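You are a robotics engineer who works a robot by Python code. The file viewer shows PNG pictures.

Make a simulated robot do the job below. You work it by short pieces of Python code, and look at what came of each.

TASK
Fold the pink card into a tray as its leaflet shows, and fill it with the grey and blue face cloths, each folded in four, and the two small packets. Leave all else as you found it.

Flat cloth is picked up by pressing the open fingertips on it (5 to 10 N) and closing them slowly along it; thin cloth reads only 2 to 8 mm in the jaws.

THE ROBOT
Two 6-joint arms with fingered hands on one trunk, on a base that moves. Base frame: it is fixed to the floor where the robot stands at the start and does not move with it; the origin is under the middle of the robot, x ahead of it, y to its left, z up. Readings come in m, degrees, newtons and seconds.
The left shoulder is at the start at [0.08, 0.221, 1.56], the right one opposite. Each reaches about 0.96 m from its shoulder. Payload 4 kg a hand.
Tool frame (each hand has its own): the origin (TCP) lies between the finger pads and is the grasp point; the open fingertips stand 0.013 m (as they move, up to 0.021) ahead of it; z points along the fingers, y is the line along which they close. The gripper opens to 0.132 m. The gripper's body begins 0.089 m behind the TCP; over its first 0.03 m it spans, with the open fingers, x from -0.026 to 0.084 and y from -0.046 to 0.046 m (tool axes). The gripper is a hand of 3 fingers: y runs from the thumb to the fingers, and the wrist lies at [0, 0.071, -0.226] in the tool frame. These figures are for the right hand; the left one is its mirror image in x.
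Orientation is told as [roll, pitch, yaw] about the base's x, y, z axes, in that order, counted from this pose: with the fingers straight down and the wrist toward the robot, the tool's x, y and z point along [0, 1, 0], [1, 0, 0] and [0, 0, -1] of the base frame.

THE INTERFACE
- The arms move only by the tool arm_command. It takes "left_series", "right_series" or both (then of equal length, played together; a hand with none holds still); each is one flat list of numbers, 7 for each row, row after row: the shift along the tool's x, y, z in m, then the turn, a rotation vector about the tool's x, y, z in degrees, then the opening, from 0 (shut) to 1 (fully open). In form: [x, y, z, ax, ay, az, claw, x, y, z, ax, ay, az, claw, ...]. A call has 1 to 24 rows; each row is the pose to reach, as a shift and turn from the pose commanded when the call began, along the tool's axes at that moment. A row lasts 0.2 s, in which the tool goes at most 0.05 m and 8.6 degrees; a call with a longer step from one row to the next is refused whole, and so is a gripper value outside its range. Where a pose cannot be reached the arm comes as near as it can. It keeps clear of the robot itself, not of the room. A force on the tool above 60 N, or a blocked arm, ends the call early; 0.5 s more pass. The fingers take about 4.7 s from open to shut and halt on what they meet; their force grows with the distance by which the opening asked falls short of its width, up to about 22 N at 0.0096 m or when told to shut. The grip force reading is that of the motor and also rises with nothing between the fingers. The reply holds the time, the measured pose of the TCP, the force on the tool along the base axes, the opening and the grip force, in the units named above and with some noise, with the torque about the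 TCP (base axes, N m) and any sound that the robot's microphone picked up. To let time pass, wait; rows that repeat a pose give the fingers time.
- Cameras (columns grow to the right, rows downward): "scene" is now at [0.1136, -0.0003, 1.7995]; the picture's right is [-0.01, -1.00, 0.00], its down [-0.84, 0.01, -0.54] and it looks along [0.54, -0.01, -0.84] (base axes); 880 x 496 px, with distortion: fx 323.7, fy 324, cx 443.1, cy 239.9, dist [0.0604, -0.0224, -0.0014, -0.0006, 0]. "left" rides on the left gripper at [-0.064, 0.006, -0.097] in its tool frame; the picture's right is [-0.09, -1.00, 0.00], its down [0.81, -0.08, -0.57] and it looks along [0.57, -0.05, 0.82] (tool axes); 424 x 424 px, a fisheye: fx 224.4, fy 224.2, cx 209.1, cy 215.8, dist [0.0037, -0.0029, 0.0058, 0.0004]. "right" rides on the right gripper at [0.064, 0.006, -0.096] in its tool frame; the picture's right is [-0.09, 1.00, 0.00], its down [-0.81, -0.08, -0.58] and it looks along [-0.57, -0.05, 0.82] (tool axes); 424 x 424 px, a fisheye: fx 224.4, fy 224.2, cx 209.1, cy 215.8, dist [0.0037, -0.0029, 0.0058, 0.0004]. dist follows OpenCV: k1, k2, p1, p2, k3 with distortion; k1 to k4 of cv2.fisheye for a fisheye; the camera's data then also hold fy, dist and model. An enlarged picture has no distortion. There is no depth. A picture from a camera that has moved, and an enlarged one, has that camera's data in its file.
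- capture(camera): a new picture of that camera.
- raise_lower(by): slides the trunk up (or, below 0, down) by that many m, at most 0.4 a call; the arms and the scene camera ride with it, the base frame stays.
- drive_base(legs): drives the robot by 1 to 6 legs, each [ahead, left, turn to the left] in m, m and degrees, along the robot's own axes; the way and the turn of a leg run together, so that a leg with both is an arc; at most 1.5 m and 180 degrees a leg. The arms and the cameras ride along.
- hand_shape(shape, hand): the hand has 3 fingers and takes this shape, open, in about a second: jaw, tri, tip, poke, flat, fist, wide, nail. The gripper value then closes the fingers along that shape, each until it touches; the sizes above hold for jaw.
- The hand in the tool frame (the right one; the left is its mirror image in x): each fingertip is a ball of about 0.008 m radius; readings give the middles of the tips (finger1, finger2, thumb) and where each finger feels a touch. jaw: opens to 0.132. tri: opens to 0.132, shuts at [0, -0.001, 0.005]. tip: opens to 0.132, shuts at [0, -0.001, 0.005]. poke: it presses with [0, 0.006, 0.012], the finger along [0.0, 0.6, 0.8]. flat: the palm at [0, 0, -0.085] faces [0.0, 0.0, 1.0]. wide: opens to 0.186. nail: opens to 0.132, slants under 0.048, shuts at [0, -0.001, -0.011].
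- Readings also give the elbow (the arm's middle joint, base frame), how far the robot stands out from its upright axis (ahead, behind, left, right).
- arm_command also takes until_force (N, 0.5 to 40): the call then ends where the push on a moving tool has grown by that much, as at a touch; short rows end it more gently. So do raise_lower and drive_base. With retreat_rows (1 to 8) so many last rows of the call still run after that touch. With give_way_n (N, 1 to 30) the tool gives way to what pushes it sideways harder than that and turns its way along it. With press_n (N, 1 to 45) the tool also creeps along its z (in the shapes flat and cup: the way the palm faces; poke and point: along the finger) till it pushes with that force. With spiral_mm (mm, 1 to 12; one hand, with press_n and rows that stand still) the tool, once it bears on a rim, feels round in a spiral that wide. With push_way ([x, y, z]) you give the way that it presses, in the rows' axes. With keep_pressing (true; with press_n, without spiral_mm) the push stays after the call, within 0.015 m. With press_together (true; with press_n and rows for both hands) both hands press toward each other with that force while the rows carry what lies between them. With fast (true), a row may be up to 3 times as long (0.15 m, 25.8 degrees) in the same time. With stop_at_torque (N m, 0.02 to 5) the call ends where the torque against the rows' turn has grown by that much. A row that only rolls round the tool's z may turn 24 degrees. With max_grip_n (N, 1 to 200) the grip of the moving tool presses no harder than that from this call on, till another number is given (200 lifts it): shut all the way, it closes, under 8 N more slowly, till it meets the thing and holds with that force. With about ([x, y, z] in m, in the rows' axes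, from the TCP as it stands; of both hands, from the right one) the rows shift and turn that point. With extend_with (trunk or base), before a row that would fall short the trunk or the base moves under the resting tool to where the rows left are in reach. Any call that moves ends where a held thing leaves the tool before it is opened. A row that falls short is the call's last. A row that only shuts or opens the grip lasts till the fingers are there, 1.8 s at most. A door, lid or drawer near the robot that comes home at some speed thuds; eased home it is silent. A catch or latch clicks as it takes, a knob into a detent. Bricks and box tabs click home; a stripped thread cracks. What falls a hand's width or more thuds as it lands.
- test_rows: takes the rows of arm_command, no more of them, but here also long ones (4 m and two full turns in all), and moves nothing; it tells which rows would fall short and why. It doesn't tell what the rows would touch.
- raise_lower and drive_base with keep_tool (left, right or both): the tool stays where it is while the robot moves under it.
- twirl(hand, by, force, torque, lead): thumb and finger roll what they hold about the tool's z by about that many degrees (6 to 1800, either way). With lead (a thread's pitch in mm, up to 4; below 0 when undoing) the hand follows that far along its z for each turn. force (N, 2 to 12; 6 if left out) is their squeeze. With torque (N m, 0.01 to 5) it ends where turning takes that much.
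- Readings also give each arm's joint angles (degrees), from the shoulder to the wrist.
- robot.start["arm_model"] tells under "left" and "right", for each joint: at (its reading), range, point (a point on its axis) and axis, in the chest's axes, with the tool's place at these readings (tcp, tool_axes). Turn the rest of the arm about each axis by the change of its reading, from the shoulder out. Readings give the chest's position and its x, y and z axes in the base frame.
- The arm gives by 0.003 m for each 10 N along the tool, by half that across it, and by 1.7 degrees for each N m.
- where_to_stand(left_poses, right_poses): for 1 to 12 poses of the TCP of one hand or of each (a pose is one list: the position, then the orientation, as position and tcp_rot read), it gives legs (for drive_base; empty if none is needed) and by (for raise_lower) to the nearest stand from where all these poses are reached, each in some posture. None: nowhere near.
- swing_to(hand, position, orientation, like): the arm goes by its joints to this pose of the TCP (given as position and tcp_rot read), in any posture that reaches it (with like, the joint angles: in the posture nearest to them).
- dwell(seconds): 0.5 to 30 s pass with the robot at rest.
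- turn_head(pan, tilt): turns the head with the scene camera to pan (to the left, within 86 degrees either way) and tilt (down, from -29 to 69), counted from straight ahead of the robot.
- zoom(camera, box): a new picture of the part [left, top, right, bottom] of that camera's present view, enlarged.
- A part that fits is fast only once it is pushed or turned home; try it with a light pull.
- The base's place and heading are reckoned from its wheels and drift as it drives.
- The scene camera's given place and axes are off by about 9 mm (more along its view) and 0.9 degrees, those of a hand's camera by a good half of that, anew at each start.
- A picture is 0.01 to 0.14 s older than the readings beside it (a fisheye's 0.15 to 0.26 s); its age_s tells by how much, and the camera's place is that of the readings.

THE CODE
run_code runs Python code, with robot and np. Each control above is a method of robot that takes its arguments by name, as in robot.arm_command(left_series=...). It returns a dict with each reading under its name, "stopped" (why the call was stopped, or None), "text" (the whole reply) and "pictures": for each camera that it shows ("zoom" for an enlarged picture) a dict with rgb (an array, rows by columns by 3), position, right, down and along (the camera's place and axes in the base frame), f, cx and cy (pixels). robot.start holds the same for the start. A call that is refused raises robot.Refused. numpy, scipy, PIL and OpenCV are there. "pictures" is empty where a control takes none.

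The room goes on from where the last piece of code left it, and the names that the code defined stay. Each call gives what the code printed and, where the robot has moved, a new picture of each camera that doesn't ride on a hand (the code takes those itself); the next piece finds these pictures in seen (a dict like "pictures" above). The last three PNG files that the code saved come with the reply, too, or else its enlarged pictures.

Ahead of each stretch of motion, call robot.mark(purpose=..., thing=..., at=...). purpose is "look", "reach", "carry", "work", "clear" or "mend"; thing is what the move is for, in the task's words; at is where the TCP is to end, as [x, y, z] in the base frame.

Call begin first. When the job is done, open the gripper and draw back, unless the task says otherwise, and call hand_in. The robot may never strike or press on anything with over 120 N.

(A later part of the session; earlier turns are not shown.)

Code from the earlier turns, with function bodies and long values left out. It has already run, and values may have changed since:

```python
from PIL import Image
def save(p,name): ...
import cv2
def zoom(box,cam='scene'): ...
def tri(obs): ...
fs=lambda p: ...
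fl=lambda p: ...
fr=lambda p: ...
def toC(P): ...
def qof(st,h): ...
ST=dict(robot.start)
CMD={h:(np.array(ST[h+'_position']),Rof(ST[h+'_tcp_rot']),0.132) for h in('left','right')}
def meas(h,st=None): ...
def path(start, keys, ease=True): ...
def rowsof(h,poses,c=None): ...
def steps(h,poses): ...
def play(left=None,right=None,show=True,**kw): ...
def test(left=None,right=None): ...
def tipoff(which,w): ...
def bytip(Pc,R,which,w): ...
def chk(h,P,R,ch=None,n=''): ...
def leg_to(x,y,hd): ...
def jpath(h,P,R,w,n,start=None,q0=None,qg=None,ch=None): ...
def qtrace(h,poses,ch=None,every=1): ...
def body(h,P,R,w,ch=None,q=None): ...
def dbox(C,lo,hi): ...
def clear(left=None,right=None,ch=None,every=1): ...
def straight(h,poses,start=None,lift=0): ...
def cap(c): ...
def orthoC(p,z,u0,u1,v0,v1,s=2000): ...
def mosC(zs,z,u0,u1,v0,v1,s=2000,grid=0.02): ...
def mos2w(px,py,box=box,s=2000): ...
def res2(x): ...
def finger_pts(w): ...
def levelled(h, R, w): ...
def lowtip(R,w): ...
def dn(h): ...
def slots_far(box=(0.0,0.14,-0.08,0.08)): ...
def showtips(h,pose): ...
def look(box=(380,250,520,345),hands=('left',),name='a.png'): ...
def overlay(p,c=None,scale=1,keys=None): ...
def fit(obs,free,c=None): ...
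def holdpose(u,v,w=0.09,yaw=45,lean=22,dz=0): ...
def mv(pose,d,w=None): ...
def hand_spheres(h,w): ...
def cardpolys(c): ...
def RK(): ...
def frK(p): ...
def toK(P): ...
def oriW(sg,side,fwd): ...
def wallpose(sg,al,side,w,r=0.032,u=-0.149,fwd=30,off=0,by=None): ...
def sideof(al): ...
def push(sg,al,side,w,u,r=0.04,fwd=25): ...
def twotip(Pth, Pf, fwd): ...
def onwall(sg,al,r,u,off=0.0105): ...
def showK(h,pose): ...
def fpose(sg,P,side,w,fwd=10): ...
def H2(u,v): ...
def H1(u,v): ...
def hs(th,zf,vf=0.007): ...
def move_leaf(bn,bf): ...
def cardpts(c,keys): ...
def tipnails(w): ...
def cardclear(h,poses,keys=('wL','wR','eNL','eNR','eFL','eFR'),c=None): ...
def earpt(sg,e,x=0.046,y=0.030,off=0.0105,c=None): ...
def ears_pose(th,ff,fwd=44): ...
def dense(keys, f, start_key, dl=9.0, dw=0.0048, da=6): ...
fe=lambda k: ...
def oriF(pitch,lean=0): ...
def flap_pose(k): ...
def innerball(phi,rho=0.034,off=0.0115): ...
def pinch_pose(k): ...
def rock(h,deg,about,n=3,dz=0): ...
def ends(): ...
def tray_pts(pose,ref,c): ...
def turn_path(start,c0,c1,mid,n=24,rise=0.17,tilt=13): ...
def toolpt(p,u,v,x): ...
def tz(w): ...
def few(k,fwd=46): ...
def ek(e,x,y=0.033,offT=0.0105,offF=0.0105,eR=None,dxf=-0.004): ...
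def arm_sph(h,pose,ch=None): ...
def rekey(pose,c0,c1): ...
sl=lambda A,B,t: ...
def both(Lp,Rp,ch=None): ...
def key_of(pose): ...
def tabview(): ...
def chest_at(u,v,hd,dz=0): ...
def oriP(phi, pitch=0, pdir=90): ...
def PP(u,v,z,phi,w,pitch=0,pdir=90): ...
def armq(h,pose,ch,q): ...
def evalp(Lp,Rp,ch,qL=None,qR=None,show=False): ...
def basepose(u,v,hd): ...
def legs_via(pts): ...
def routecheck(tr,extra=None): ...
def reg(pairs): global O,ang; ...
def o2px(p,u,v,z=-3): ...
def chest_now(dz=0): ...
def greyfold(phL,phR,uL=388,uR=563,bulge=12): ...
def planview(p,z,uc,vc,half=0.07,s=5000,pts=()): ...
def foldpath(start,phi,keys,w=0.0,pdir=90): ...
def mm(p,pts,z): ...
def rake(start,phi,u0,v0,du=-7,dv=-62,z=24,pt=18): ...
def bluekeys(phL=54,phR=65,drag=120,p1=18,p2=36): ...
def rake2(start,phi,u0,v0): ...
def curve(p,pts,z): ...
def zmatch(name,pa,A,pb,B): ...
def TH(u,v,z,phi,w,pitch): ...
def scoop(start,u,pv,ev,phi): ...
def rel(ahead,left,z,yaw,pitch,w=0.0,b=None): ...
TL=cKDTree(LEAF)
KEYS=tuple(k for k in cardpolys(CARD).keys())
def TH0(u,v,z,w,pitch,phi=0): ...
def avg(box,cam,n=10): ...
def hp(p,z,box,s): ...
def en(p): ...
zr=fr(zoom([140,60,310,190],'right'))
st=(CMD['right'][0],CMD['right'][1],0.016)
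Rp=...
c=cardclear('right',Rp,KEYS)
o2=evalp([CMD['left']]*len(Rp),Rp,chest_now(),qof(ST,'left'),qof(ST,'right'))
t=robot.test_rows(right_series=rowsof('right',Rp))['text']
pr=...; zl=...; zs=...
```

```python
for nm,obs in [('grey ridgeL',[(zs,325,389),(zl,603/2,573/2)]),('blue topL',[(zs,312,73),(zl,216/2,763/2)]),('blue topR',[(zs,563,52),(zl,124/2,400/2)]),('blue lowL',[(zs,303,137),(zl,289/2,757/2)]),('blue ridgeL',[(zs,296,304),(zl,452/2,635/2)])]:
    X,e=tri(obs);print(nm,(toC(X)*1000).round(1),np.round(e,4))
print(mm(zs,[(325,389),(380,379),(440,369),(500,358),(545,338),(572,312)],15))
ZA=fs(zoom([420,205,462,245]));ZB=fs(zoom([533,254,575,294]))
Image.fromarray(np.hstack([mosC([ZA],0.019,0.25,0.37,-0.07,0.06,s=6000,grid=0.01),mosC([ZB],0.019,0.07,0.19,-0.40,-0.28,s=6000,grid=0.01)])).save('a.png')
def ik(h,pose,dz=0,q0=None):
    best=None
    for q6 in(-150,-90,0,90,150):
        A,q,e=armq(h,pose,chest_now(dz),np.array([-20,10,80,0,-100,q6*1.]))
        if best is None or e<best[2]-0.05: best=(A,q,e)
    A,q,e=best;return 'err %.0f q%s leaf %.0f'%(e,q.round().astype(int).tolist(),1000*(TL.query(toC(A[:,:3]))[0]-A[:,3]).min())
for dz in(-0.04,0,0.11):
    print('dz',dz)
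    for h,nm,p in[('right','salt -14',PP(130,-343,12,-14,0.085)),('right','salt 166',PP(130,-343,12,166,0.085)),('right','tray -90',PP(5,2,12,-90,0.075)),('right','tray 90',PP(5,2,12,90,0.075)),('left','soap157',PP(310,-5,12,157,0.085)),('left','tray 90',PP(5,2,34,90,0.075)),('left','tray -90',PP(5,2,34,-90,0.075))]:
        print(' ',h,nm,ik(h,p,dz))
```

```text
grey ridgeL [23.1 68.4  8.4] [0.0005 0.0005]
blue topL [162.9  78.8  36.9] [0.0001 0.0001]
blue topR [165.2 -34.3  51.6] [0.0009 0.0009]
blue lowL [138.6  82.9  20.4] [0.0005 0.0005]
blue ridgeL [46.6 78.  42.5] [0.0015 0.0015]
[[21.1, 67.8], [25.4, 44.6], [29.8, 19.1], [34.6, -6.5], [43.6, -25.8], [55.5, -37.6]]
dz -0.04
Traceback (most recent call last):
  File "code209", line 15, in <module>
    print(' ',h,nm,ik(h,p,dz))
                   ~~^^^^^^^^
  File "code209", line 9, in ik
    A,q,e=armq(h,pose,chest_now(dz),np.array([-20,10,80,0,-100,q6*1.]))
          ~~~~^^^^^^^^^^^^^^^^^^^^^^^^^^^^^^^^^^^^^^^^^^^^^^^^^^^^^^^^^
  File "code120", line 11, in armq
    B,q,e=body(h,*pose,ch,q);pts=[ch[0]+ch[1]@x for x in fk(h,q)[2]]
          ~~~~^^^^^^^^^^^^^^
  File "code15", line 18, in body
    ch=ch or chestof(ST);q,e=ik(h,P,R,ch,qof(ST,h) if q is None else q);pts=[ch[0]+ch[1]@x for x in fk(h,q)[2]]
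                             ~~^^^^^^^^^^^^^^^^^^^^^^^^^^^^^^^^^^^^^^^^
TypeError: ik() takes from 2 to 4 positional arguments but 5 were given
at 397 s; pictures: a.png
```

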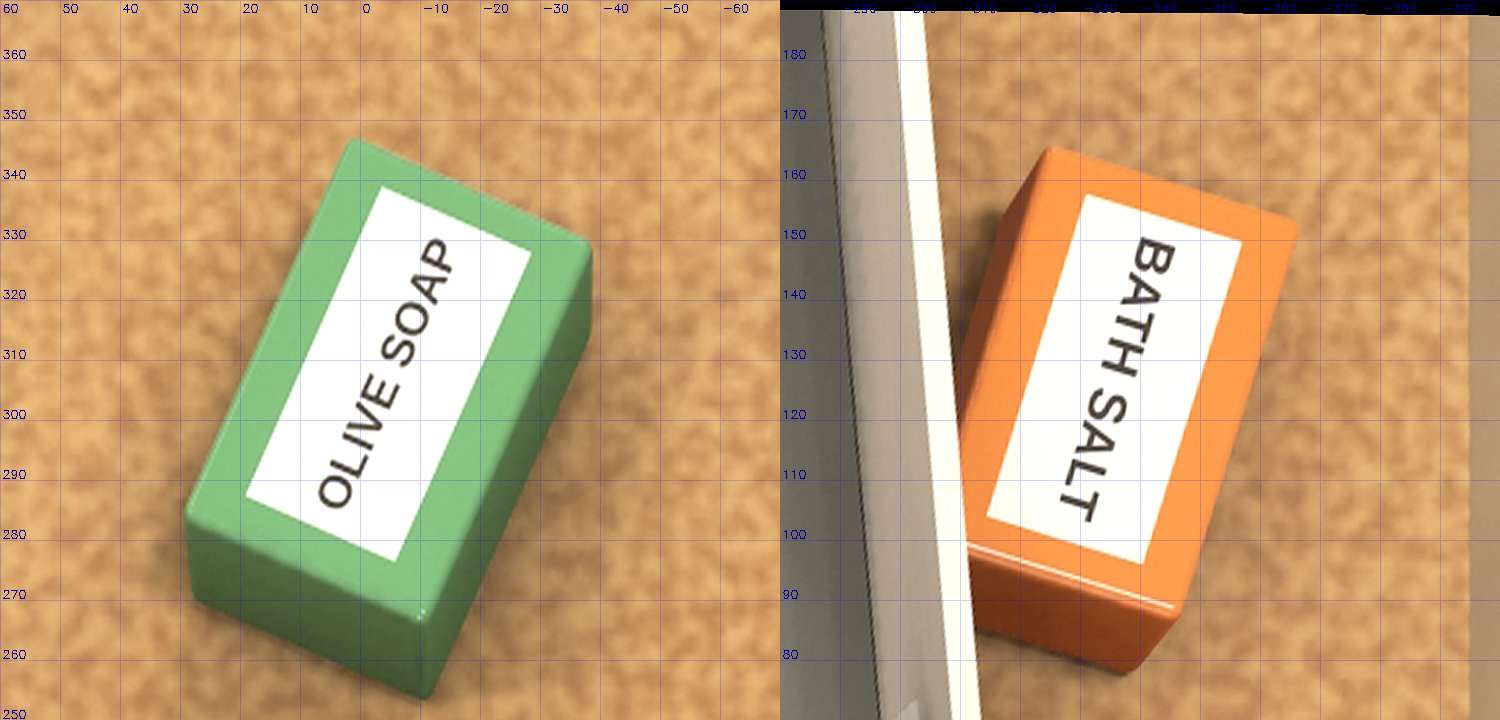

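```python
import linecache, ast
ikrep=ik
found=[]
for i in range(1,209):
    src=''.join(linecache.getlines('code%d'%i))
    if 'def ik(' in src:
        for nd in ast.parse(src).body:
            if isinstance(nd,ast.FunctionDef) and nd.name=='ik': found.append((i,ast.get_source_segment(src,nd)))
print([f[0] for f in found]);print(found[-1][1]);exec(found[-1][1],globals())
for dz in(-0.04,0,0.11):
    print('dz',dz)
    for h,nm,p in[('right','salt -18',PP(127,-336,12,-18,0.085)),('right','salt 162',PP(127,-336,12,162,0.085)),('right','tray -90',PP(5,2,12,-90,0.075)),('right','tray 90',PP(5,2,12,90,0.075)),('left','soap156',PP(308,-5,12,156,0.085)),('left','tray 90',PP(5,2,34,90,0.075)),('left','tray -90',PP(5,2,34,-90,0.075))]:
        print(' ',h,nm,ikrep(h,p,dz))
```

```text
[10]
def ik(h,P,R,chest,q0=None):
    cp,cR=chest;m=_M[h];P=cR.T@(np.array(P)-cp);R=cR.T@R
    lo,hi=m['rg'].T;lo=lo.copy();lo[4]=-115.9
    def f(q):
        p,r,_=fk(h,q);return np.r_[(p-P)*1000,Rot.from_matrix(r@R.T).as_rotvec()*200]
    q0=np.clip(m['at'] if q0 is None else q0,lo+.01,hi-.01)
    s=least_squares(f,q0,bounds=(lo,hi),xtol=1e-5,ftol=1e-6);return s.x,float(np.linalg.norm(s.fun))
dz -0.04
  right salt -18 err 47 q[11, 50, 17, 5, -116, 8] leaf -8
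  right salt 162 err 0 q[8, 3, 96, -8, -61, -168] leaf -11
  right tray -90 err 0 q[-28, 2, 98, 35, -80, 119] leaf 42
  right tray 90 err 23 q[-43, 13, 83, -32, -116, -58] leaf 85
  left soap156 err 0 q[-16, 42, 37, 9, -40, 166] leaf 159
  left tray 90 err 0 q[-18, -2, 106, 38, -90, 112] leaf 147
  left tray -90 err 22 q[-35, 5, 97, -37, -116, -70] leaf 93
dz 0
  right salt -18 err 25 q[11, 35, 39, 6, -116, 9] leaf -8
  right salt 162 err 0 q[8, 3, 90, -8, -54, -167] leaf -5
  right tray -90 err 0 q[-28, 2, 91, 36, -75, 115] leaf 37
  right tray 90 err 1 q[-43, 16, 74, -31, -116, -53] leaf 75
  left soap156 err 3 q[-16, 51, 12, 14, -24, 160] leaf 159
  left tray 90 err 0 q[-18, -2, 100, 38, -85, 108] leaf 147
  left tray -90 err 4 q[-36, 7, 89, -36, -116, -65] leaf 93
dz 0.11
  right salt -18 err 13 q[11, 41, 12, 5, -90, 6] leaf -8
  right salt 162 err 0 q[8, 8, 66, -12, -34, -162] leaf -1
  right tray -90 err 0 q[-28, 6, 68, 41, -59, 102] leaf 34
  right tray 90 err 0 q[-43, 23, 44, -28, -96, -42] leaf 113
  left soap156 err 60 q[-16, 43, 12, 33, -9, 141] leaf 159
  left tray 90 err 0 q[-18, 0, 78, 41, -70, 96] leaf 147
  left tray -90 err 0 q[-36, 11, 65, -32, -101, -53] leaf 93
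at 397 s; pictures: none, as the robot has not moved
```

```python
for w in(0.043,0.068,0.078):
    S=hand_spheres('right',w);print(w);print((S[S[:,2]>-0.1]*1000).round().astype(int).tolist())
WK=[k for k in KEYS if k not in('base','slots')]
for w in(0.068,0.076):
    print('w',w)
    for z in(14,34):
        cardclear('left',[PP(3,v,z,90,w) for v in range(10,41,5)],WK);cardclear('right',[PP(3,v,z,90,w) for v in range(10,41,5)],WK)
```

```text
0.043
[[12, 33, -78, 11], [12, 39, -69, 11], [12, 45, -60, 11], [12, 51, -51, 11], [12, 49, -43, 11], [12, 47, -35, 11], [12, 45, -28, 11], [12, 43, -20, 11], [12, 40, -14, 9], [12, 36, -8, 9], [12, 33, -1, 8], [12, 30, 5, 8], [-12, 33, -78, 11], [-12, 39, -69, 11], [-12, 45, -60, 11], [-12, 51, -51, 11], [-12, 49, -43, 11], [-12, 47, -35, 11], [-12, 45, -28, 11], [-12, 43, -20, 11], [-12, 40, -14, 9], [-12, 36, -8, 9], [-12, 33, -1, 8], [-12, 30, 5, 8], [0, -33, -78, 11], [0, -39, -69, 11], [0, -45, -60, 11], [0, -51, -51, 11], [0, -49, -43, 11], [0, -47, -35, 11], [0, -45, -28, 11], [0, -43, -20, 11], [0, -40, -14, 9], [0, -36, -8, 9], [0, -33, -1, 8], [0, -30, 5, 8]]
0.068
[[12, 34, -78, 11], [12, 40, -70, 11], [12, 47, -61, 11], [12, 54, -53, 11], [12, 53, -45, 11], [12, 52, -37, 11], [12, 51, -30, 11], [12, 50, -22, 11], [12, 48, -15, 9], [12, 46, -8, 9], [12, 44, -2, 8], [12, 42, 5, 8], [-12, 34, -78, 11], [-12, 40, -70, 11], [-12, 47, -61, 11], [-12, 54, -53, 11], [-12, 53, -45, 11], [-12, 52, -37, 11], [-12, 51, -30, 11], [-12, 50, -22, 11], [-12, 48, -15, 9], [-12, 46, -8, 9], [-12, 44, -2, 8], [-12, 42, 5, 8], [0, -34, -78, 11], [0, -40, -70, 11], [0, -47, -61, 11], [0, -54, -53, 11], [0, -53, -45, 11], [0, -52, -37, 11], [0, -51, -30, 11], [0, -50, -22, 11], [0, -48, -15, 9], [0, -46, -8, 9], [0, -44, -2, 8], [0, -42,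 5, 8]]
0.078
[[12, 34, -78, 11], [12, 41, -70, 11], [12, 47, -62, 11], [12, 54, -53, 11], [12, 54, -45, 11], [12, 54, -38, 11], [12, 53, -30, 11], [12, 53, -22, 11], [12, 51, -15, 9], [12, 50, -9, 9], [12, 48, -2, 8], [12, 47, 5, 8], [-12, 34, -78, 11], [-12, 41, -70, 11], [-12, 47, -62, 11], [-12, 54, -53, 11], [-12, 54, -45, 11], [-12, 54, -38, 11], [-12, 53, -30, 11], [-12, 53, -22, 11], [-12, 51, -15, 9], [-12, 50, -9, 9], [-12, 48, -2, 8], [-12, 47, 5, 8], [0, -34, -78, 11], [0, -41, -70, 11], [0, -47, -62, 11], [0, -54, -53, 11], [0, -54, -45, 11], [0, -54, -38, 11], [0, -53, -30, 11], [0, -53, -22, 11], [0, -51, -15, 9], [0, -50, -9, 9], [0, -48, -2, 8], [0, -47, 5, 8]]
w 0.068
left card clearance [-1, -1, -1, -1, -1, -1, -4]
right card clearance [-1, -1, -1, -1, -1, -1, -4]
left card clearance [-1, -1, -1, -1, -1, -1, -3]
right card clearance [-1, -1, -1, -1, -1, -1, -3]
w 0.076
left card clearance [-1, -1, -1, -1, -1, -1, -6]
right card clearance [-1, -1, -1, -1, -1, -1, -6]
left card clearance [-1, -1, -1, -1, -1, -1, -5]
right card clearance [-1, -1, -1, -1, -1, -1, -5]
at 397 s; pictures: none, as the robot has not moved
```

```python
SO=np.array([308.7,-2.0])
Lp=path(CMD['left'],[(*PP(110,110,165,40,0.07,38,-20),8),(*PP(225,35,130,105,0.082,22,-22),9),(*PP(SO[0]-6,SO[1]+2,62,156,0.088,8,-24),8)])
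L2=path(Lp[-1],[(*PP(*SO,11.5,156,0.088,4,-24),4)])
print(steps('left',Lp))
evalp(Lp+L2,[CMD['right']]*len(Lp+L2),chest_now(),qof(ST,'left'),qof(ST,'right'),True)
clear(Lp+L2,None,every=3);cardclear('left',Lp+L2,WK)
test(Lp+L2)
```

```text
(np.float64(0.017278469827783055), np.float64(8.151189282834904))
leafL leafR arms eL eR | L q3 q4 q5 q6 | R q3 q4 q5 q6
[[ 347   99  157    0    0  132    8 -104  -27  136  -12  -98   49]
 [ 332   99  157    0    0  130   12 -108  -17  136  -12  -98   49]
 [ 320   99  163    0    0  128   16 -111   -7  136  -12  -98   49]
 [ 309   99  173    0    0  125   20 -113    3  136  -12  -98   49]
 [ 300   99  177    0    0  123   25 -114   12  136  -12  -98   49]
 [ 292   99  173    0    0  120   30 -114   22  136  -12  -98   49]
 [ 287   99  169    0    0  117   35 -113   31  136  -12  -98   49]
 [ 282   99  166    0    0  114   39 -112   39  136  -12  -98   49]
 [ 276   99  162    0    0  112   42 -108   48  136  -12  -98   49]
 [ 270   99  158    0    0  109   43 -104   56  136  -12  -98   49]
 [ 258   99  153    0    0  107   45 -100   63  136  -12  -98   49]
 [ 240   99  148    0    0  104   45  -95   70  136  -12  -98   49]
 [ 224   99  144    0    0  101   46  -90   77  136  -12  -98   49]
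 [ 210   99  139    0    0   97   46  -85   84  136  -12  -98   49]
 [ 198   99  134    0    0   94   46  -80   90  136  -12  -98   49]
 [ 189   99  130    0    0   91   46  -75   96  136  -12  -98   49]
 [ 184   99  126    0    0   88   45  -70  103  136  -12  -98   49]
 [ 180   99  121    0    0   85   42  -65  110  136  -12  -98   49]
 [ 178   99  116    0    0   82   38  -61  117  136  -12  -98   49]
 [ 179   99  111    0    0   78   34  -56  124  136  -12  -98   49]
 [ 181   99  107    0    0   74   30  -52  132  136  -12  -98   49]
 [ 184   99  105    0    0   69   25  -48  141  136  -12  -98   49]
 [ 179   99  104    0    0   64   20  -45  150  136  -12  -98   49]
 [ 175   99  105    0    0   58   15  -41  159  136  -12  -98   49]
 [ 173   99  107    0    0   54   12  -40  165  136  -12  -98   49]
 [ 174   99  110    0    0   51   12  -38  164  136  -12  -98   49]
 [ 169   99  117    0    0   44   12  -35  163  136  -12  -98   49]
 [ 165   99  129    0    0   34   13  -31  162  136  -12  -98   49]
 [ 162   99  138    0    0   27   14  -28  160  136  -12  -98   49]]
i | L leaf table spray ikerr q5 | R leaf table spray ikerr q5 | hands
[[   0  347  127   68    0 -104   99  130  353    0  -98  157]
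 [   3  309  133   58    0 -113   99  130  353    0  -98  173]
 [   6  287  142   67    0 -113   99  130  353    0  -98  169]
 [   9  270  149   55    0 -104   99  130  353    0  -98  158]
 [  12  224  139   59    0  -90   99  130  353    0  -98  144]
 [  15  189  116   68    0  -75   99  130  353    0  -98  134]
 [  18  178   96   85    0  -61   99  130  353    0  -98  122]
 [  21  184   72  105    0  -48   99  130  353    0  -98  113]
 [  24  173   49  118    0  -40   99  130  353    0  -98  117]
 [  27  165   11  120    0  -31   99  130  353    0  -98  139]
 [  28  162    2  124    0  -28   99  130  353    0  -98  148]]
left card clearance [95, 87, 80, 76, 74, 73, 76, 82, 89, 96, 91, 82, 72, 64, 57, 52, 48, 46, 44, 44, 46, 49, 53, 55, 57, 56, 57, 59, 61]
left [0.017 8.151]
every row is in reach
left fingertips at the last pose, as now bent (base frame): [[0.959, 0.394, 0.852], [0.946, 0.374, 0.853], [1.016, 0.342, 0.858]]
at 397 s; pictures: scene
```

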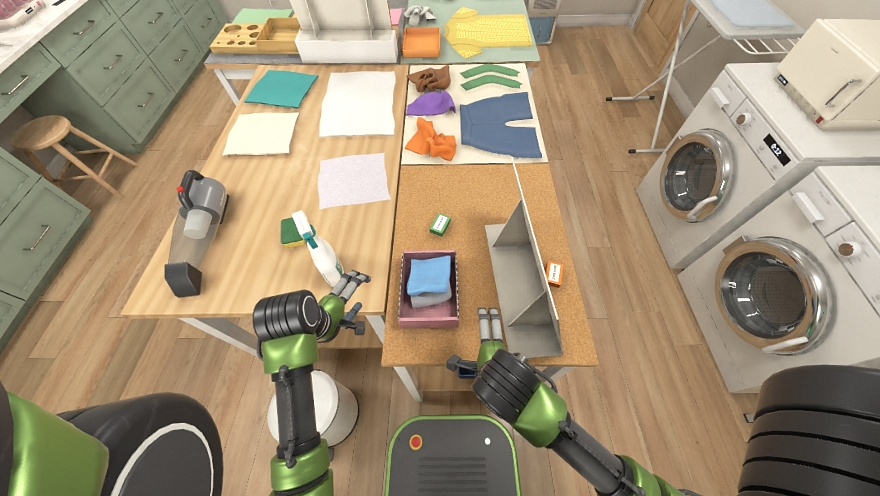

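```python
Lp=path(CMD['left'],[(*PP(110,105,165,37,0.07,39,-20),8),(*PP(220,35,130,98,0.082,24,-22),8),(*PP(SO[0]-6,SO[1]+2,62,156,0.088,8,-24),8)])
print(steps('left',Lp))
t=robot.test_rows(left_series=rowsof('left',Lp))['text'];print(t)
if 'would fall short' not in t and steps('left',Lp)[1]<8.6:
    robot.mark(purpose="reach",thing="soap packet",at=[float(x) for x in L2[-1][0]])
    r=play(Lp)
    pl=fl(cap('left'));Image.fromarray(cv2.resize(pl['rgb'],None,fx=2,fy=2,interpolation=cv2.INTER_CUBIC)).save('b.png')
    tp=[L2[-1][0]+L2[-1][1]@tipoff(k,0.088) for k in('thumb','f+','f-')]
    Image.fromarray(planview(pl,0.018,0.308,-0.005,0.07,5000,tp)).save('a.png')
    print(ST['left_fingertips'])
```

```text
(np.float64(0.018649536528522505), np.float64(8.171789735501848))
every row is in reach
left fingertips at the last pose, as now bent (base frame): [[0.954, 0.396, 0.9], [0.941, 0.377, 0.901], [1.01, 0.345, 0.911]]
t=402.6 stopped=None
 left C[300.4  -0.   67.2] w=0.0895 F[ 0.2 -0.6 -0.6] g=0.1 q=[-15.  31.  58.  11. -41. 165.]
 right C[ -79.4 -110.2  165. ] w=0.0490 F[ 0.4 -0.3  0.7] g=0.1 q=[-53. -29. 137. -12. -98.  51.]
  | left joints allow a turn about the tool's z of: [70.0, 0.0]
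  | stops so far: 1
[[-0.0113, 0.0506, 0.0062], [0.0115, 0.0519, 0.0052], [0.0003, -0.0531, 0.0044]]
at 403 s; pictures: scene, b.png, a.png
```

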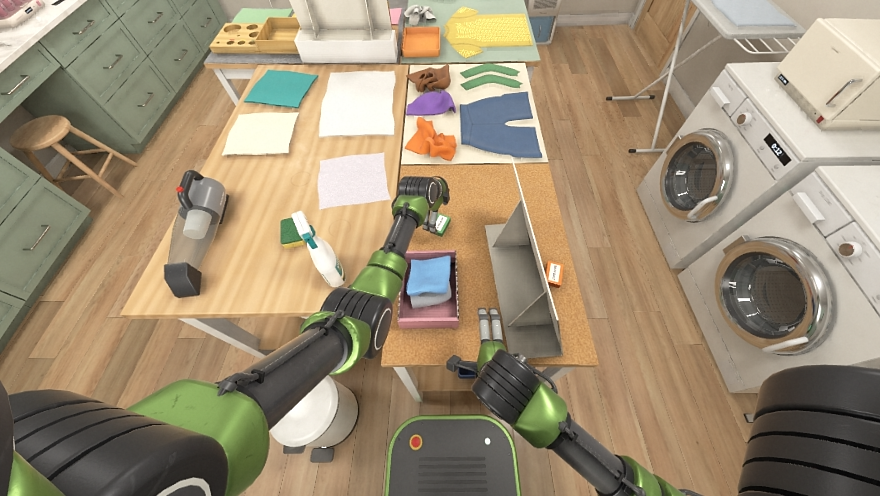

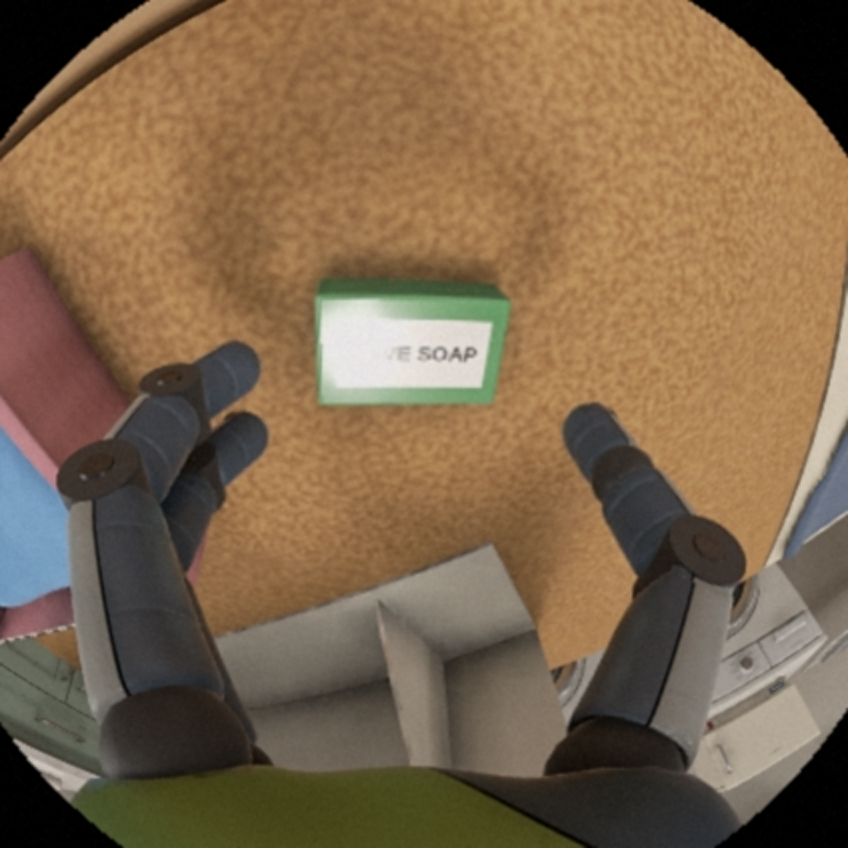

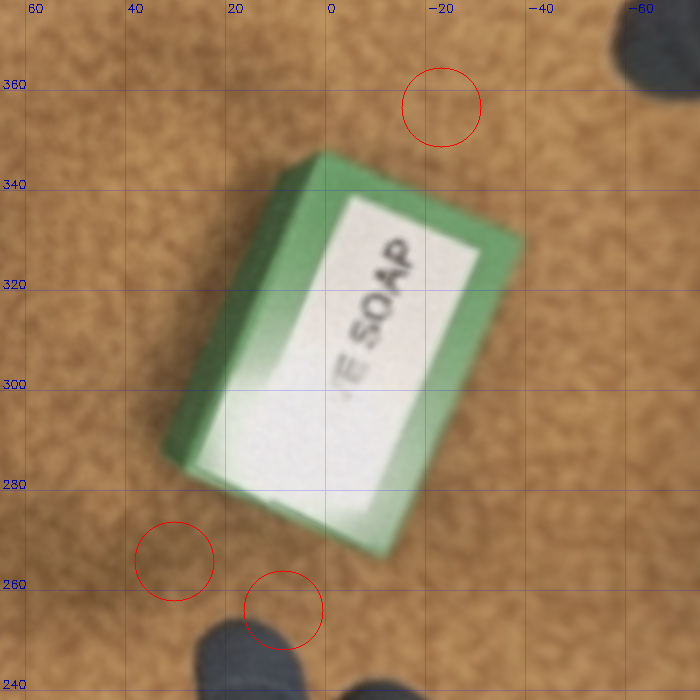

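```python
SO=np.array([308.0,-2.6])
L2=path(CMD['left'],[(*PP(*SO,12,156,0.084,4,-24),4)])
robot.mark(purpose="reach",thing="soap packet",at=[float(x) for x in L2[-1][0]])
r=play(L2)
if not r['stopped']:
    r=play([(CMD['left'][0],CMD['left'][1],0.05)]*2,max_grip_n=8)
    print(ST['left_fingertips'],ST.get('left_touch'))
    pl=fl(cap('left'));Image.fromarray(cv2.resize(pl['rgb'],None,fx=2,fy=2,interpolation=cv2.INTER_CUBIC)).save('b.png')
    Image.fromarray(planview(pl,0.019,0.308,-0.005,0.07,5000,[])).save('a.png')
```

```text
t=404.0 stopped=None
 left C[306.7  -2.9  17.7] w=0.0855 F[ 0.7 -0.7  0.1] g=0.0 q=[-16.  40.  35.  12. -31. 163.]
 right C[ -79.4 -110.3  164.9] w=0.0490 F[ 0.4 -0.3  0.7] g=0.1 q=[-53. -30. 137. -12. -98.  51.]
  | left joints allow a turn about the tool's z of: [30.0, 0.0]
  | stops so far: 1
t=405.2 stopped=None
 left C[306.6  -2.9  17.4] w=0.0653 F[ 0.7 -0.6  0.2] g=7.5 q=[-16.  40.  35.  12. -31. 163.]
 right C[ -79.2 -110.3  164.9] w=0.0490 F[ 0.4 -0.7  0.6] g=0.0 q=[-53. -30. 137. -12. -98.  51.]
  | left_mean force: [0.49, -0.73, 0.25]
  | left_touch: [[-0.0123, 0.035, 0.0058], [0.0107, 0.0355, 0.0061], [-0.0005, -0.034, 0.0033]]
  | right_mean force: [0.26, -0.65, 0.83]
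  | left joints allow a turn about the tool's z of: [30.0, 0.0]
  | stops so far: 1
[[-0.0122, 0.0403, 0.0053], [0.012, 0.0416, 0.0053], [-0.0001, -0.0421, 0.0037]] [[-0.0123, 0.035, 0.0058], [0.0107, 0.0355, 0.0061], [-0.0005, -0.034, 0.0033]]
at 405 s; pictures: scene, b.png, a.png
```

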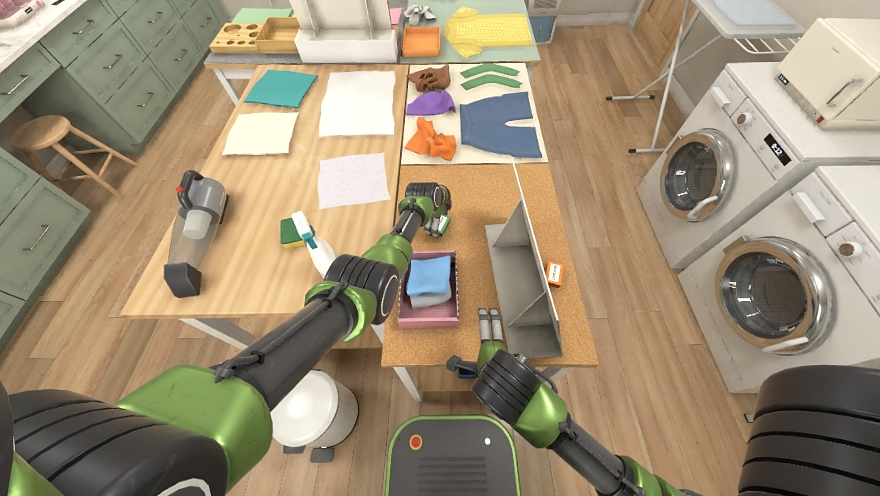

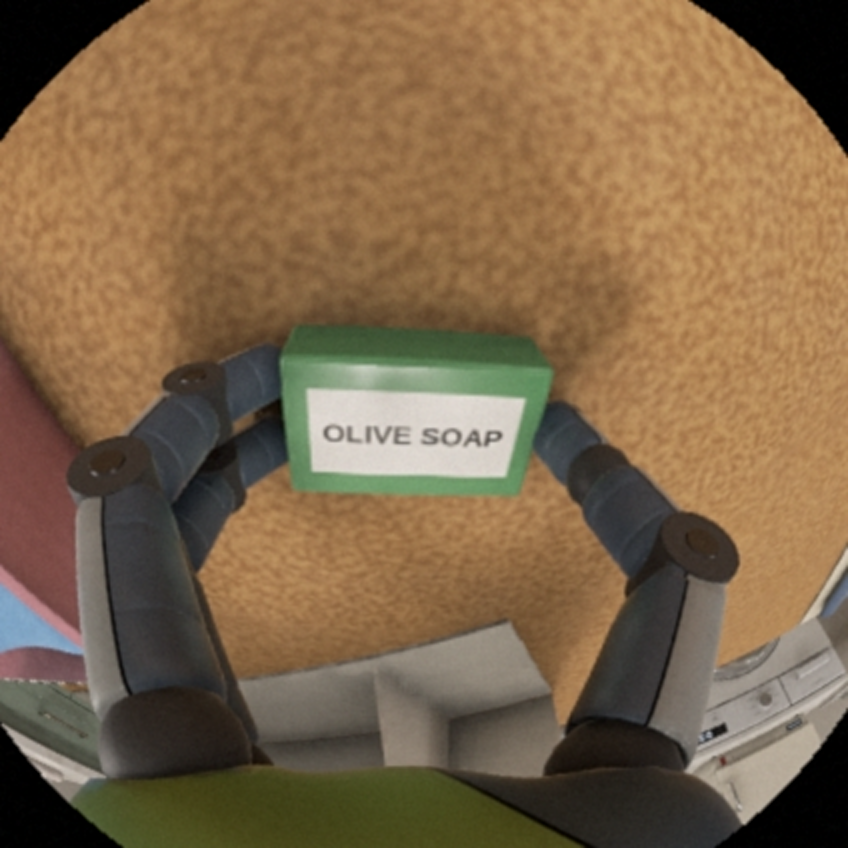

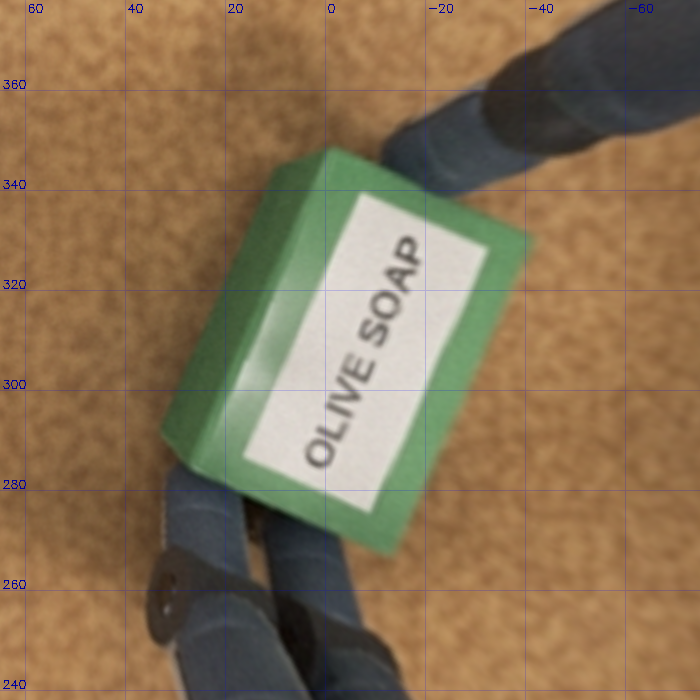

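```python
Lp=path(CMD['left'],[(*PP(290,0,62,154,0.05,5,-26),3),(*PP(200,8,106,135,0.05,6,-45),4),(*PP(70,14,108,103,0.05,5,-77),5),(*PP(8,15,84,90.7,0.05,4,-89.3),4)])
L2=path(Lp[-1],[(*PP(6.5,15,16,90.7,0.05,4,-89.3),5)])
o2=evalp(Lp+L2,[CMD['right']]*len(Lp+L2),chest_now(),qof(ST,'left'),qof(ST,'right'));print(o2[:,2].round(),o2[:,7].round())
cardclear('left',[(P,R,0.068) for P,R,w in Lp+L2],WK)
t=robot.test_rows(left_series=rowsof('left',Lp+L2))['text'];print(t,steps('left',Lp))
if 'would fall short' not in t and o2[:,2].min()>25:
    robot.mark(purpose="carry",thing="soap packet",at=[float(x) for x in L2[-1][0]])
    r=play(Lp)
    pl=fl(cap('left'));pr=fr(cap('right'))
    Image.fromarray(np.hstack([cv2.resize(p['rgb'],None,fx=2,fy=2,interpolation=cv2.INTER_CUBIC) for p in(pl,pr)])).save('b.png')
    zs=fs(zoom([390,270,470,340]));save(zs,'a.png')
```

```text
[127. 115. 107. 103. 100. 102. 107. 110. 112. 114. 116. 117. 111.  97.  87.  84.  84.  85.  86.  89.  92.] [-33. -38. -43. -48. -54. -60. -64. -69. -74. -78. -83. -87. -89. -90. -91. -92. -91. -89. -87. -85. -83.]
left card clearance [61, 58, 53, 48, 33, 24, 29, 32, 40, 47, 47, 46, 43, 35, 21, 13, 8, 5, 3, 2, 2]
every row is in reach
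left fingertips at the last pose, as now bent (base frame): [[0.707, 0.47, 0.857], [0.683, 0.473, 0.857], [0.682, 0.391, 0.863]] (np.float64(0.03044996566449569), np.float64(6.784680921399048))
t=408.9 stopped=None
 left C[ 6.7 15.7 89.3] w=0.0653 F[ 0.2 -0.4 -0.5] g=8.8 q=[-14.  -3. 109.  43. -92. 110.]
 right C[ -79.4 -109.9  165. ] w=0.0490 F[ 0.5 -0.9  1. ] g=0.0 q=[-53. -29. 137. -12. -98.  51.]
  | left_touch: [[-0.0113, 0.0351, 0.0063], [0.0107, 0.0354, 0.0062], [-0.0006, -0.0346, 0.0024]]
  | left joints allow a turn about the tool's z of: [30.0, -60.0]
  | stops so far: 1
at 409 s; pictures: scene, b.png, a.png
```

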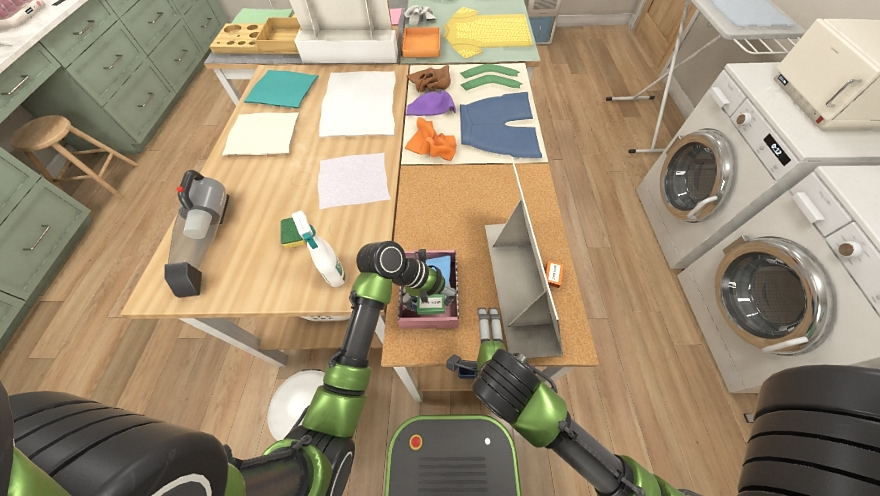

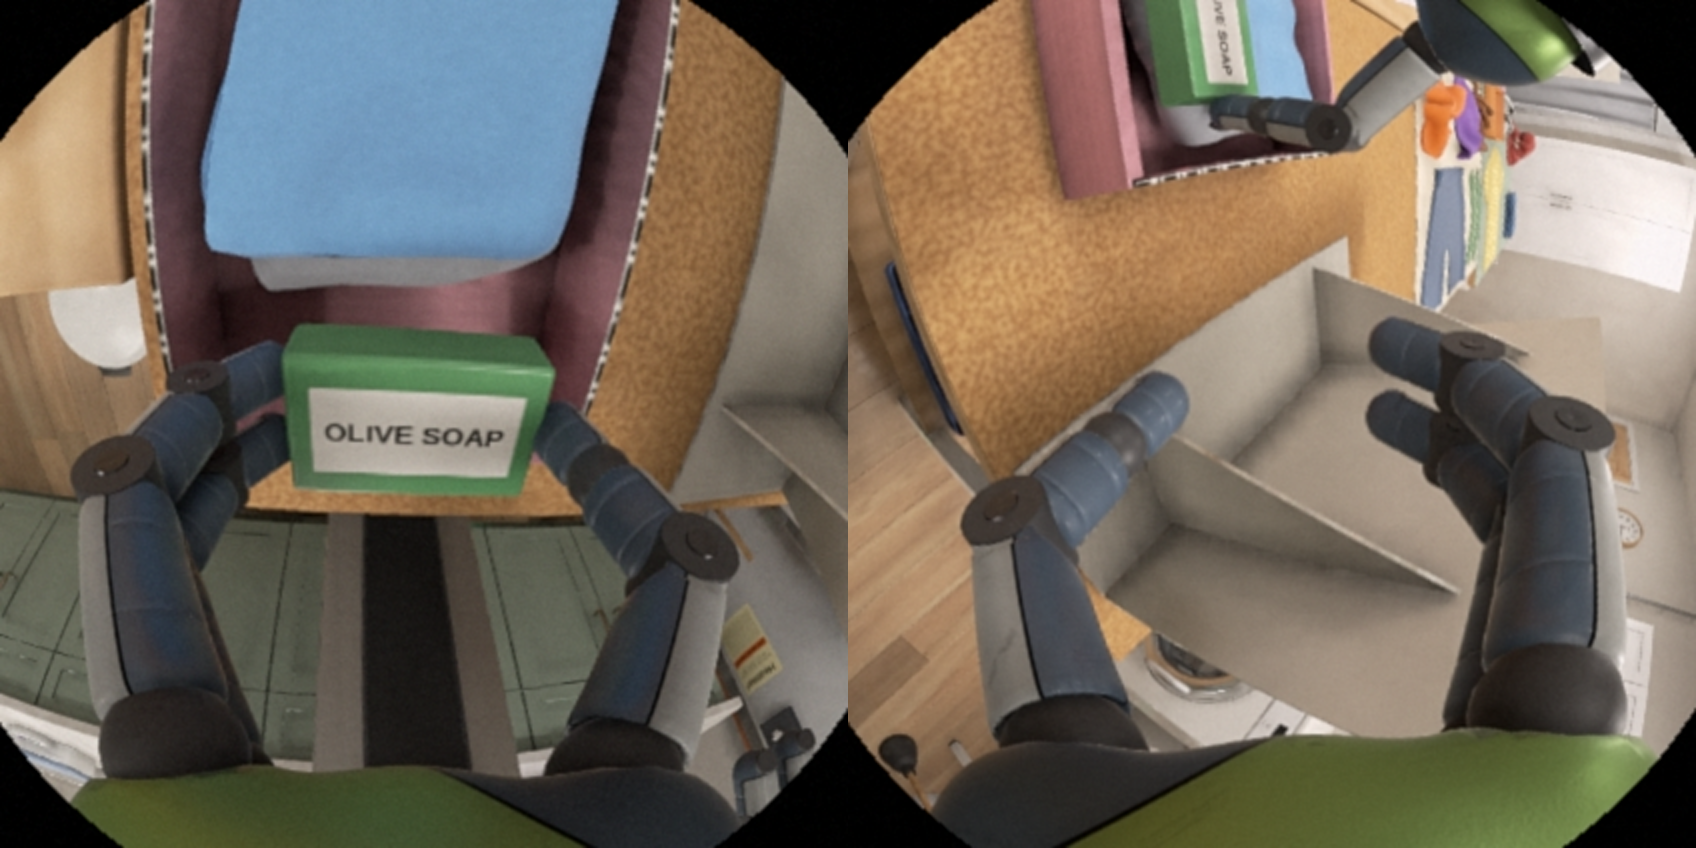

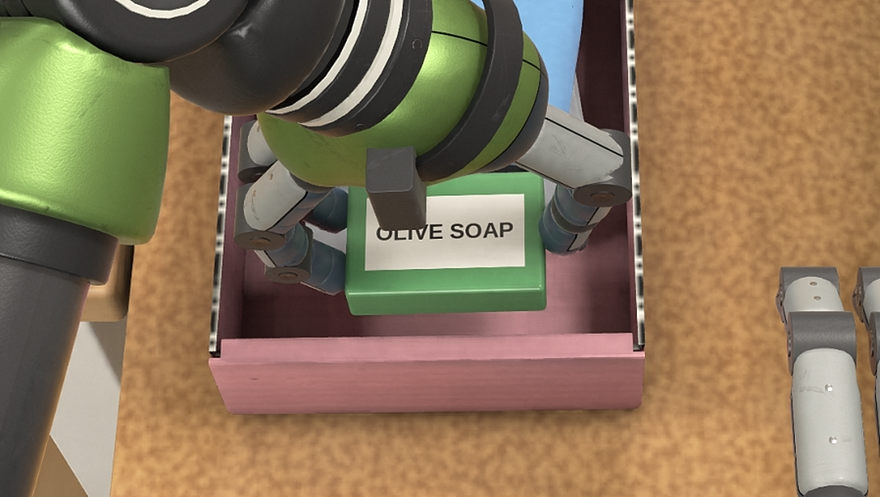

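```python
a=mm(zs,[(352,315),(545,310)],69);b=mm(zs,[(350,337),(545,334),(634,345)],60);print(a,b,mm(zs,[(347,289),(545,285)],93))
gap=np.mean([a[0][0]-b[0][0],a[1][0]-b[1][0]]);print('gap',gap)
ut=float(np.clip(8+2.5-gap,6.5,10));print(ut)
L2=path(CMD['left'],[(*PP(ut,15,26,90.7,0.05,4,-89.3),4)])
L3=path(L2[-1],[(*PP(ut,15,14,90.7,0.05,4,-89.3),3)])
robot.mark(purpose="carry",thing="soap packet",at=[float(x) for x in L3[-1][0]])
r=play(L2+L3,until_force=3.5)
pl=fl(cap('left'));Image.fromarray(cv2.resize(pl['rgb'],None,fx=2,fy=2,interpolation=cv2.INTER_CUBIC)).save('b.png')
zs=fs(zoom([390,270,470,340]));save(zs,'a.png')
```

```text
[[-15.6, 49.2], [-14.1, -19.7]] [[-20.5, 50.4], [-19.7, -19.6], [-24.0, -51.5]] [[-15.0, 49.0], [-13.9, -20.0]]
gap 5.25
6.5
t=412.4 stopped=None
 left C[ 5.4 16.1 20.4] w=0.0653 F[0.2 0.2 0.8] g=8.0 q=[-14.  -4.  98.  43. -83. 102.]
 right C[ -79.5 -109.9  165. ] w=0.0490 F[ 0.5 -0.7  0.6] g=0.0 q=[-53. -29. 137. -12. -98.  51.]
  | left_touch: [[-0.0124, 0.0352, 0.0061], [0.0113, 0.0349, 0.006], [-0.0002, -0.0359, 0.0025]]
  | left joints allow a turn about the tool's z of: [50.0, -60.0]
  | stops so far: 1
at 412 s; pictures: scene, b.png, a.png
```

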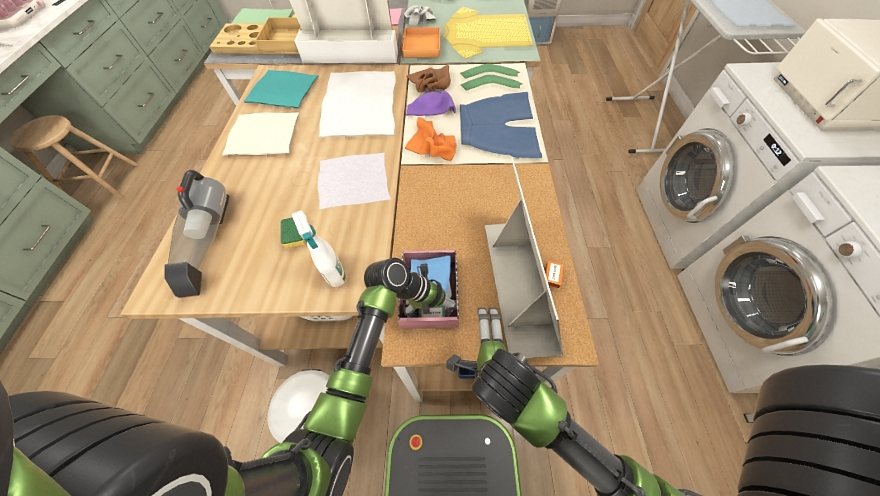

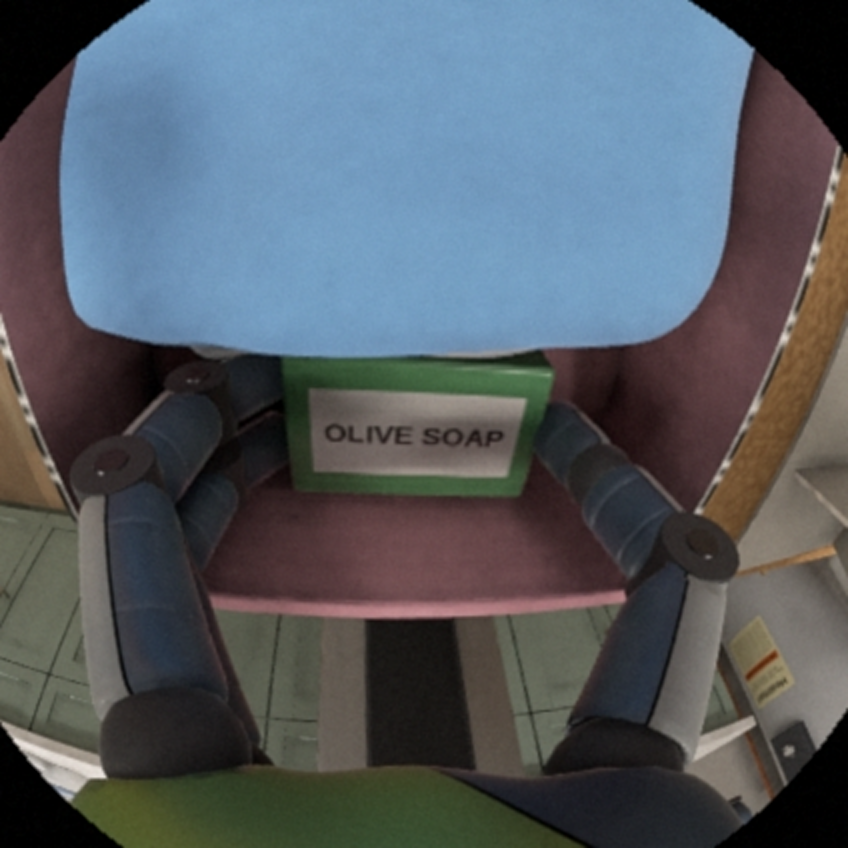

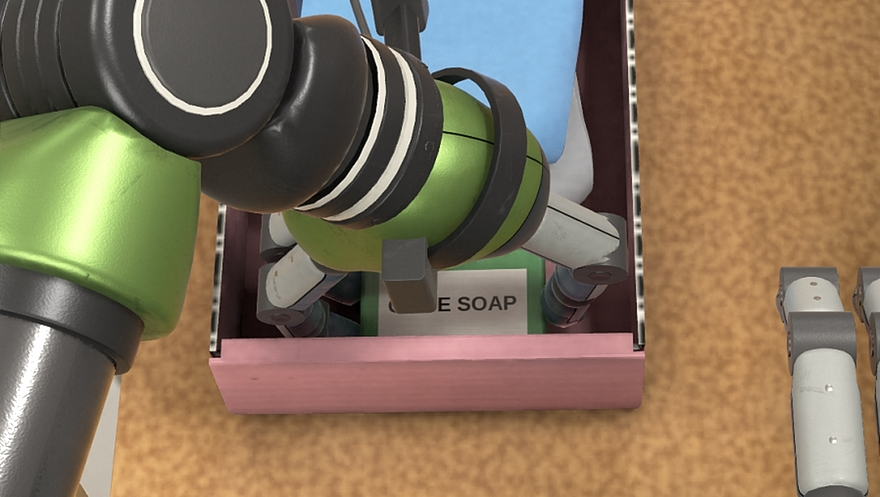

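```python
zA=fs(zoom([475,150,600,250]));zB=fs(zoom([480,245,605,375]))
Image.fromarray(mosC([zA,zB],-0.001,-0.13,0.35,-0.42,-0.12,s=2400,grid=0.02)).save('a.png')
def rep(Lp,Rp):
    n=max(len(Lp),len(Rp));Lp=Lp+[Lp[-1]]*(n-len(Lp));Rp=Rp+[Rp[-1]]*(n-len(Rp))
    return evalp(Lp,Rp,chest_now(),qof(ST,'left'),qof(ST,'right'),True)
st=(*meas('left'),0.079)
Lp=[st]+path(st,[(*PP(7,17,50,90.7,0.081,4,-89.3),3),(*PP(4,24,100,90,0.081,5,-80),2),(*PP(-40,170,130,75,0.081,20,-40),7)])
Rp=path(CMD['right'],[(*PP(-150,-170,125,45,0.06,42,8),7),(*PP(-165,-300,90,100,0.072,25,25),8),(*PP(-90,-385,70,140,0.08,15,55),6),(*PP(60,-362,52,160,0.085,10,72),5),(*PP(98,-335,40,162,0.085,10,72),2)])
print(steps('left',Lp),steps('right',Rp));o=rep(Lp,Rp);cardclear('left',Lp,WK)
print(robot.start['arm_model']['right'])
```

```text
(np.float64(0.03452238435268176), np.float64(3.49433401543522)) (np.float64(0.037171629018055805), np.float64(7.17598749277769))
leafL leafR arms eL eR | L q3 q4 q5 q6 | R q3 q4 q5 q6
[[ 156   99   96    0    0   97   43  -83  102  137  -12  -99   47]
 [ 157   99  104    0    0   97   43  -84  103  137  -13 -102   43]
 [ 160  100  115    0    0   99   43  -85  104  138  -15 -104   39]
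 [ 164   99  127    0    0  102   43  -87  106  138  -16 -106   34]
 [ 173   99  134    0    0  106   43  -90  108  138  -17 -108   29]
 [ 185   98  145    0    0  111   44  -94  109  138  -19 -109   23]
 [ 195   95  157    0    0  113   45  -96  106  138  -21 -111   17]
 [ 210   91  173    0    0  116   47  -98  102  138  -24 -109    9]
 [ 230   85  198    0    0  119   49 -100   96  138  -26 -106    0]
 [ 254   75  228    0    0  121   51 -104   90  139  -29 -102  -11]
 [ 283   67  264    0    0  122   53 -108   83  139  -32  -96  -23]
 [ 316   62  276    0    0  123   55 -114   75  139  -35  -87  -38]
 [ 336   60  289    5    0  123   55 -116   70  138  -36  -77  -54]
 [ 336   61  303    5    0  123   55 -116   70  138  -34  -66  -73]
 [ 336   61  282    5    0  123   55 -116   70  137  -29  -57  -92]
 [ 336   55  223    5    0  123   55 -116   70  136  -17  -50 -117]
 [ 336   49  180    5    0  123   55 -116   70  134   -5  -50 -139]
 [ 336   44  165    5    0  123   55 -116   70  132    3  -52 -154]
 [ 336   44  168    5    0  123   55 -116   70  130    8  -55 -164]
 [ 336   44  180    5    0  123   55 -116   70  127   11  -58 -171]
 [ 336   41  198    5    6  123   55 -116   70  125    9  -59 -172]
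 [ 336   36  215    5    7  123   55 -116   70  123    8  -59 -172]
 [ 336   34  234    5    6  123   55 -116   70  119    7  -60 -172]
 [ 336   32  252    5    6  123   55 -116   70  114    6  -60 -172]
 [ 336   30  267    5    9  123   55 -116   70  109    5  -60 -172]
 [ 336   28  277    5   12  123   55 -116   70  105    4  -60 -172]
 [ 336   14  283    5    7  123   55 -116   70  102    4  -58 -172]
 [ 336    5  285    5    4  123   55 -116   70  100    4  -57 -172]]
left card clearance [1, 1, 2, 4, 7, 24, 31, 36, 44, 58, 64, 69, 73]
{'at': [-3.8, 39.23, 0.0, 36.92, 2.7, -115.94, 4.1], 'range': [[-107.0, 107.0], [-66.0, 124.0], [0.0, 0.0], [2.0, 147.0], [-164.0, 164.0], [-115.0, 115.0], [-172.0, 172.0]], 'point': [[0.0741, -0.2216, 0.1039], [0.0744, -0.2215, 0.0003], [0.1458, -0.2168, -0.0866], [0.3414, -0.2038, -0.2652], [0.4386, -0.1973, -0.3279], [0.6641, -0.1823, -0.3827], [0.6194, -0.1823, -0.4366]], 'axis': [[0.0036, 0.0004, -1.0], [0.0662, -0.9978, -0.0002], [0.0, 0.0, 0.0], [0.0662, -0.9978, -0.0002], [0.9697, 0.0644, -0.2358], [0.0551, -0.9974, -0.0459], [-0.6383, 0.0002, -0.7698]], 'slides': [False, False, False, False, False, False, False], 'tcp': [0.5947, -0.1823, -0.6087], 'tool_axes': [[0.0, 1.0, 0.0003], [1.0, 0.0, 0.0059], [0.0059, 0.0003, -1.0]]}
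at 412 s; pictures: a.png
```

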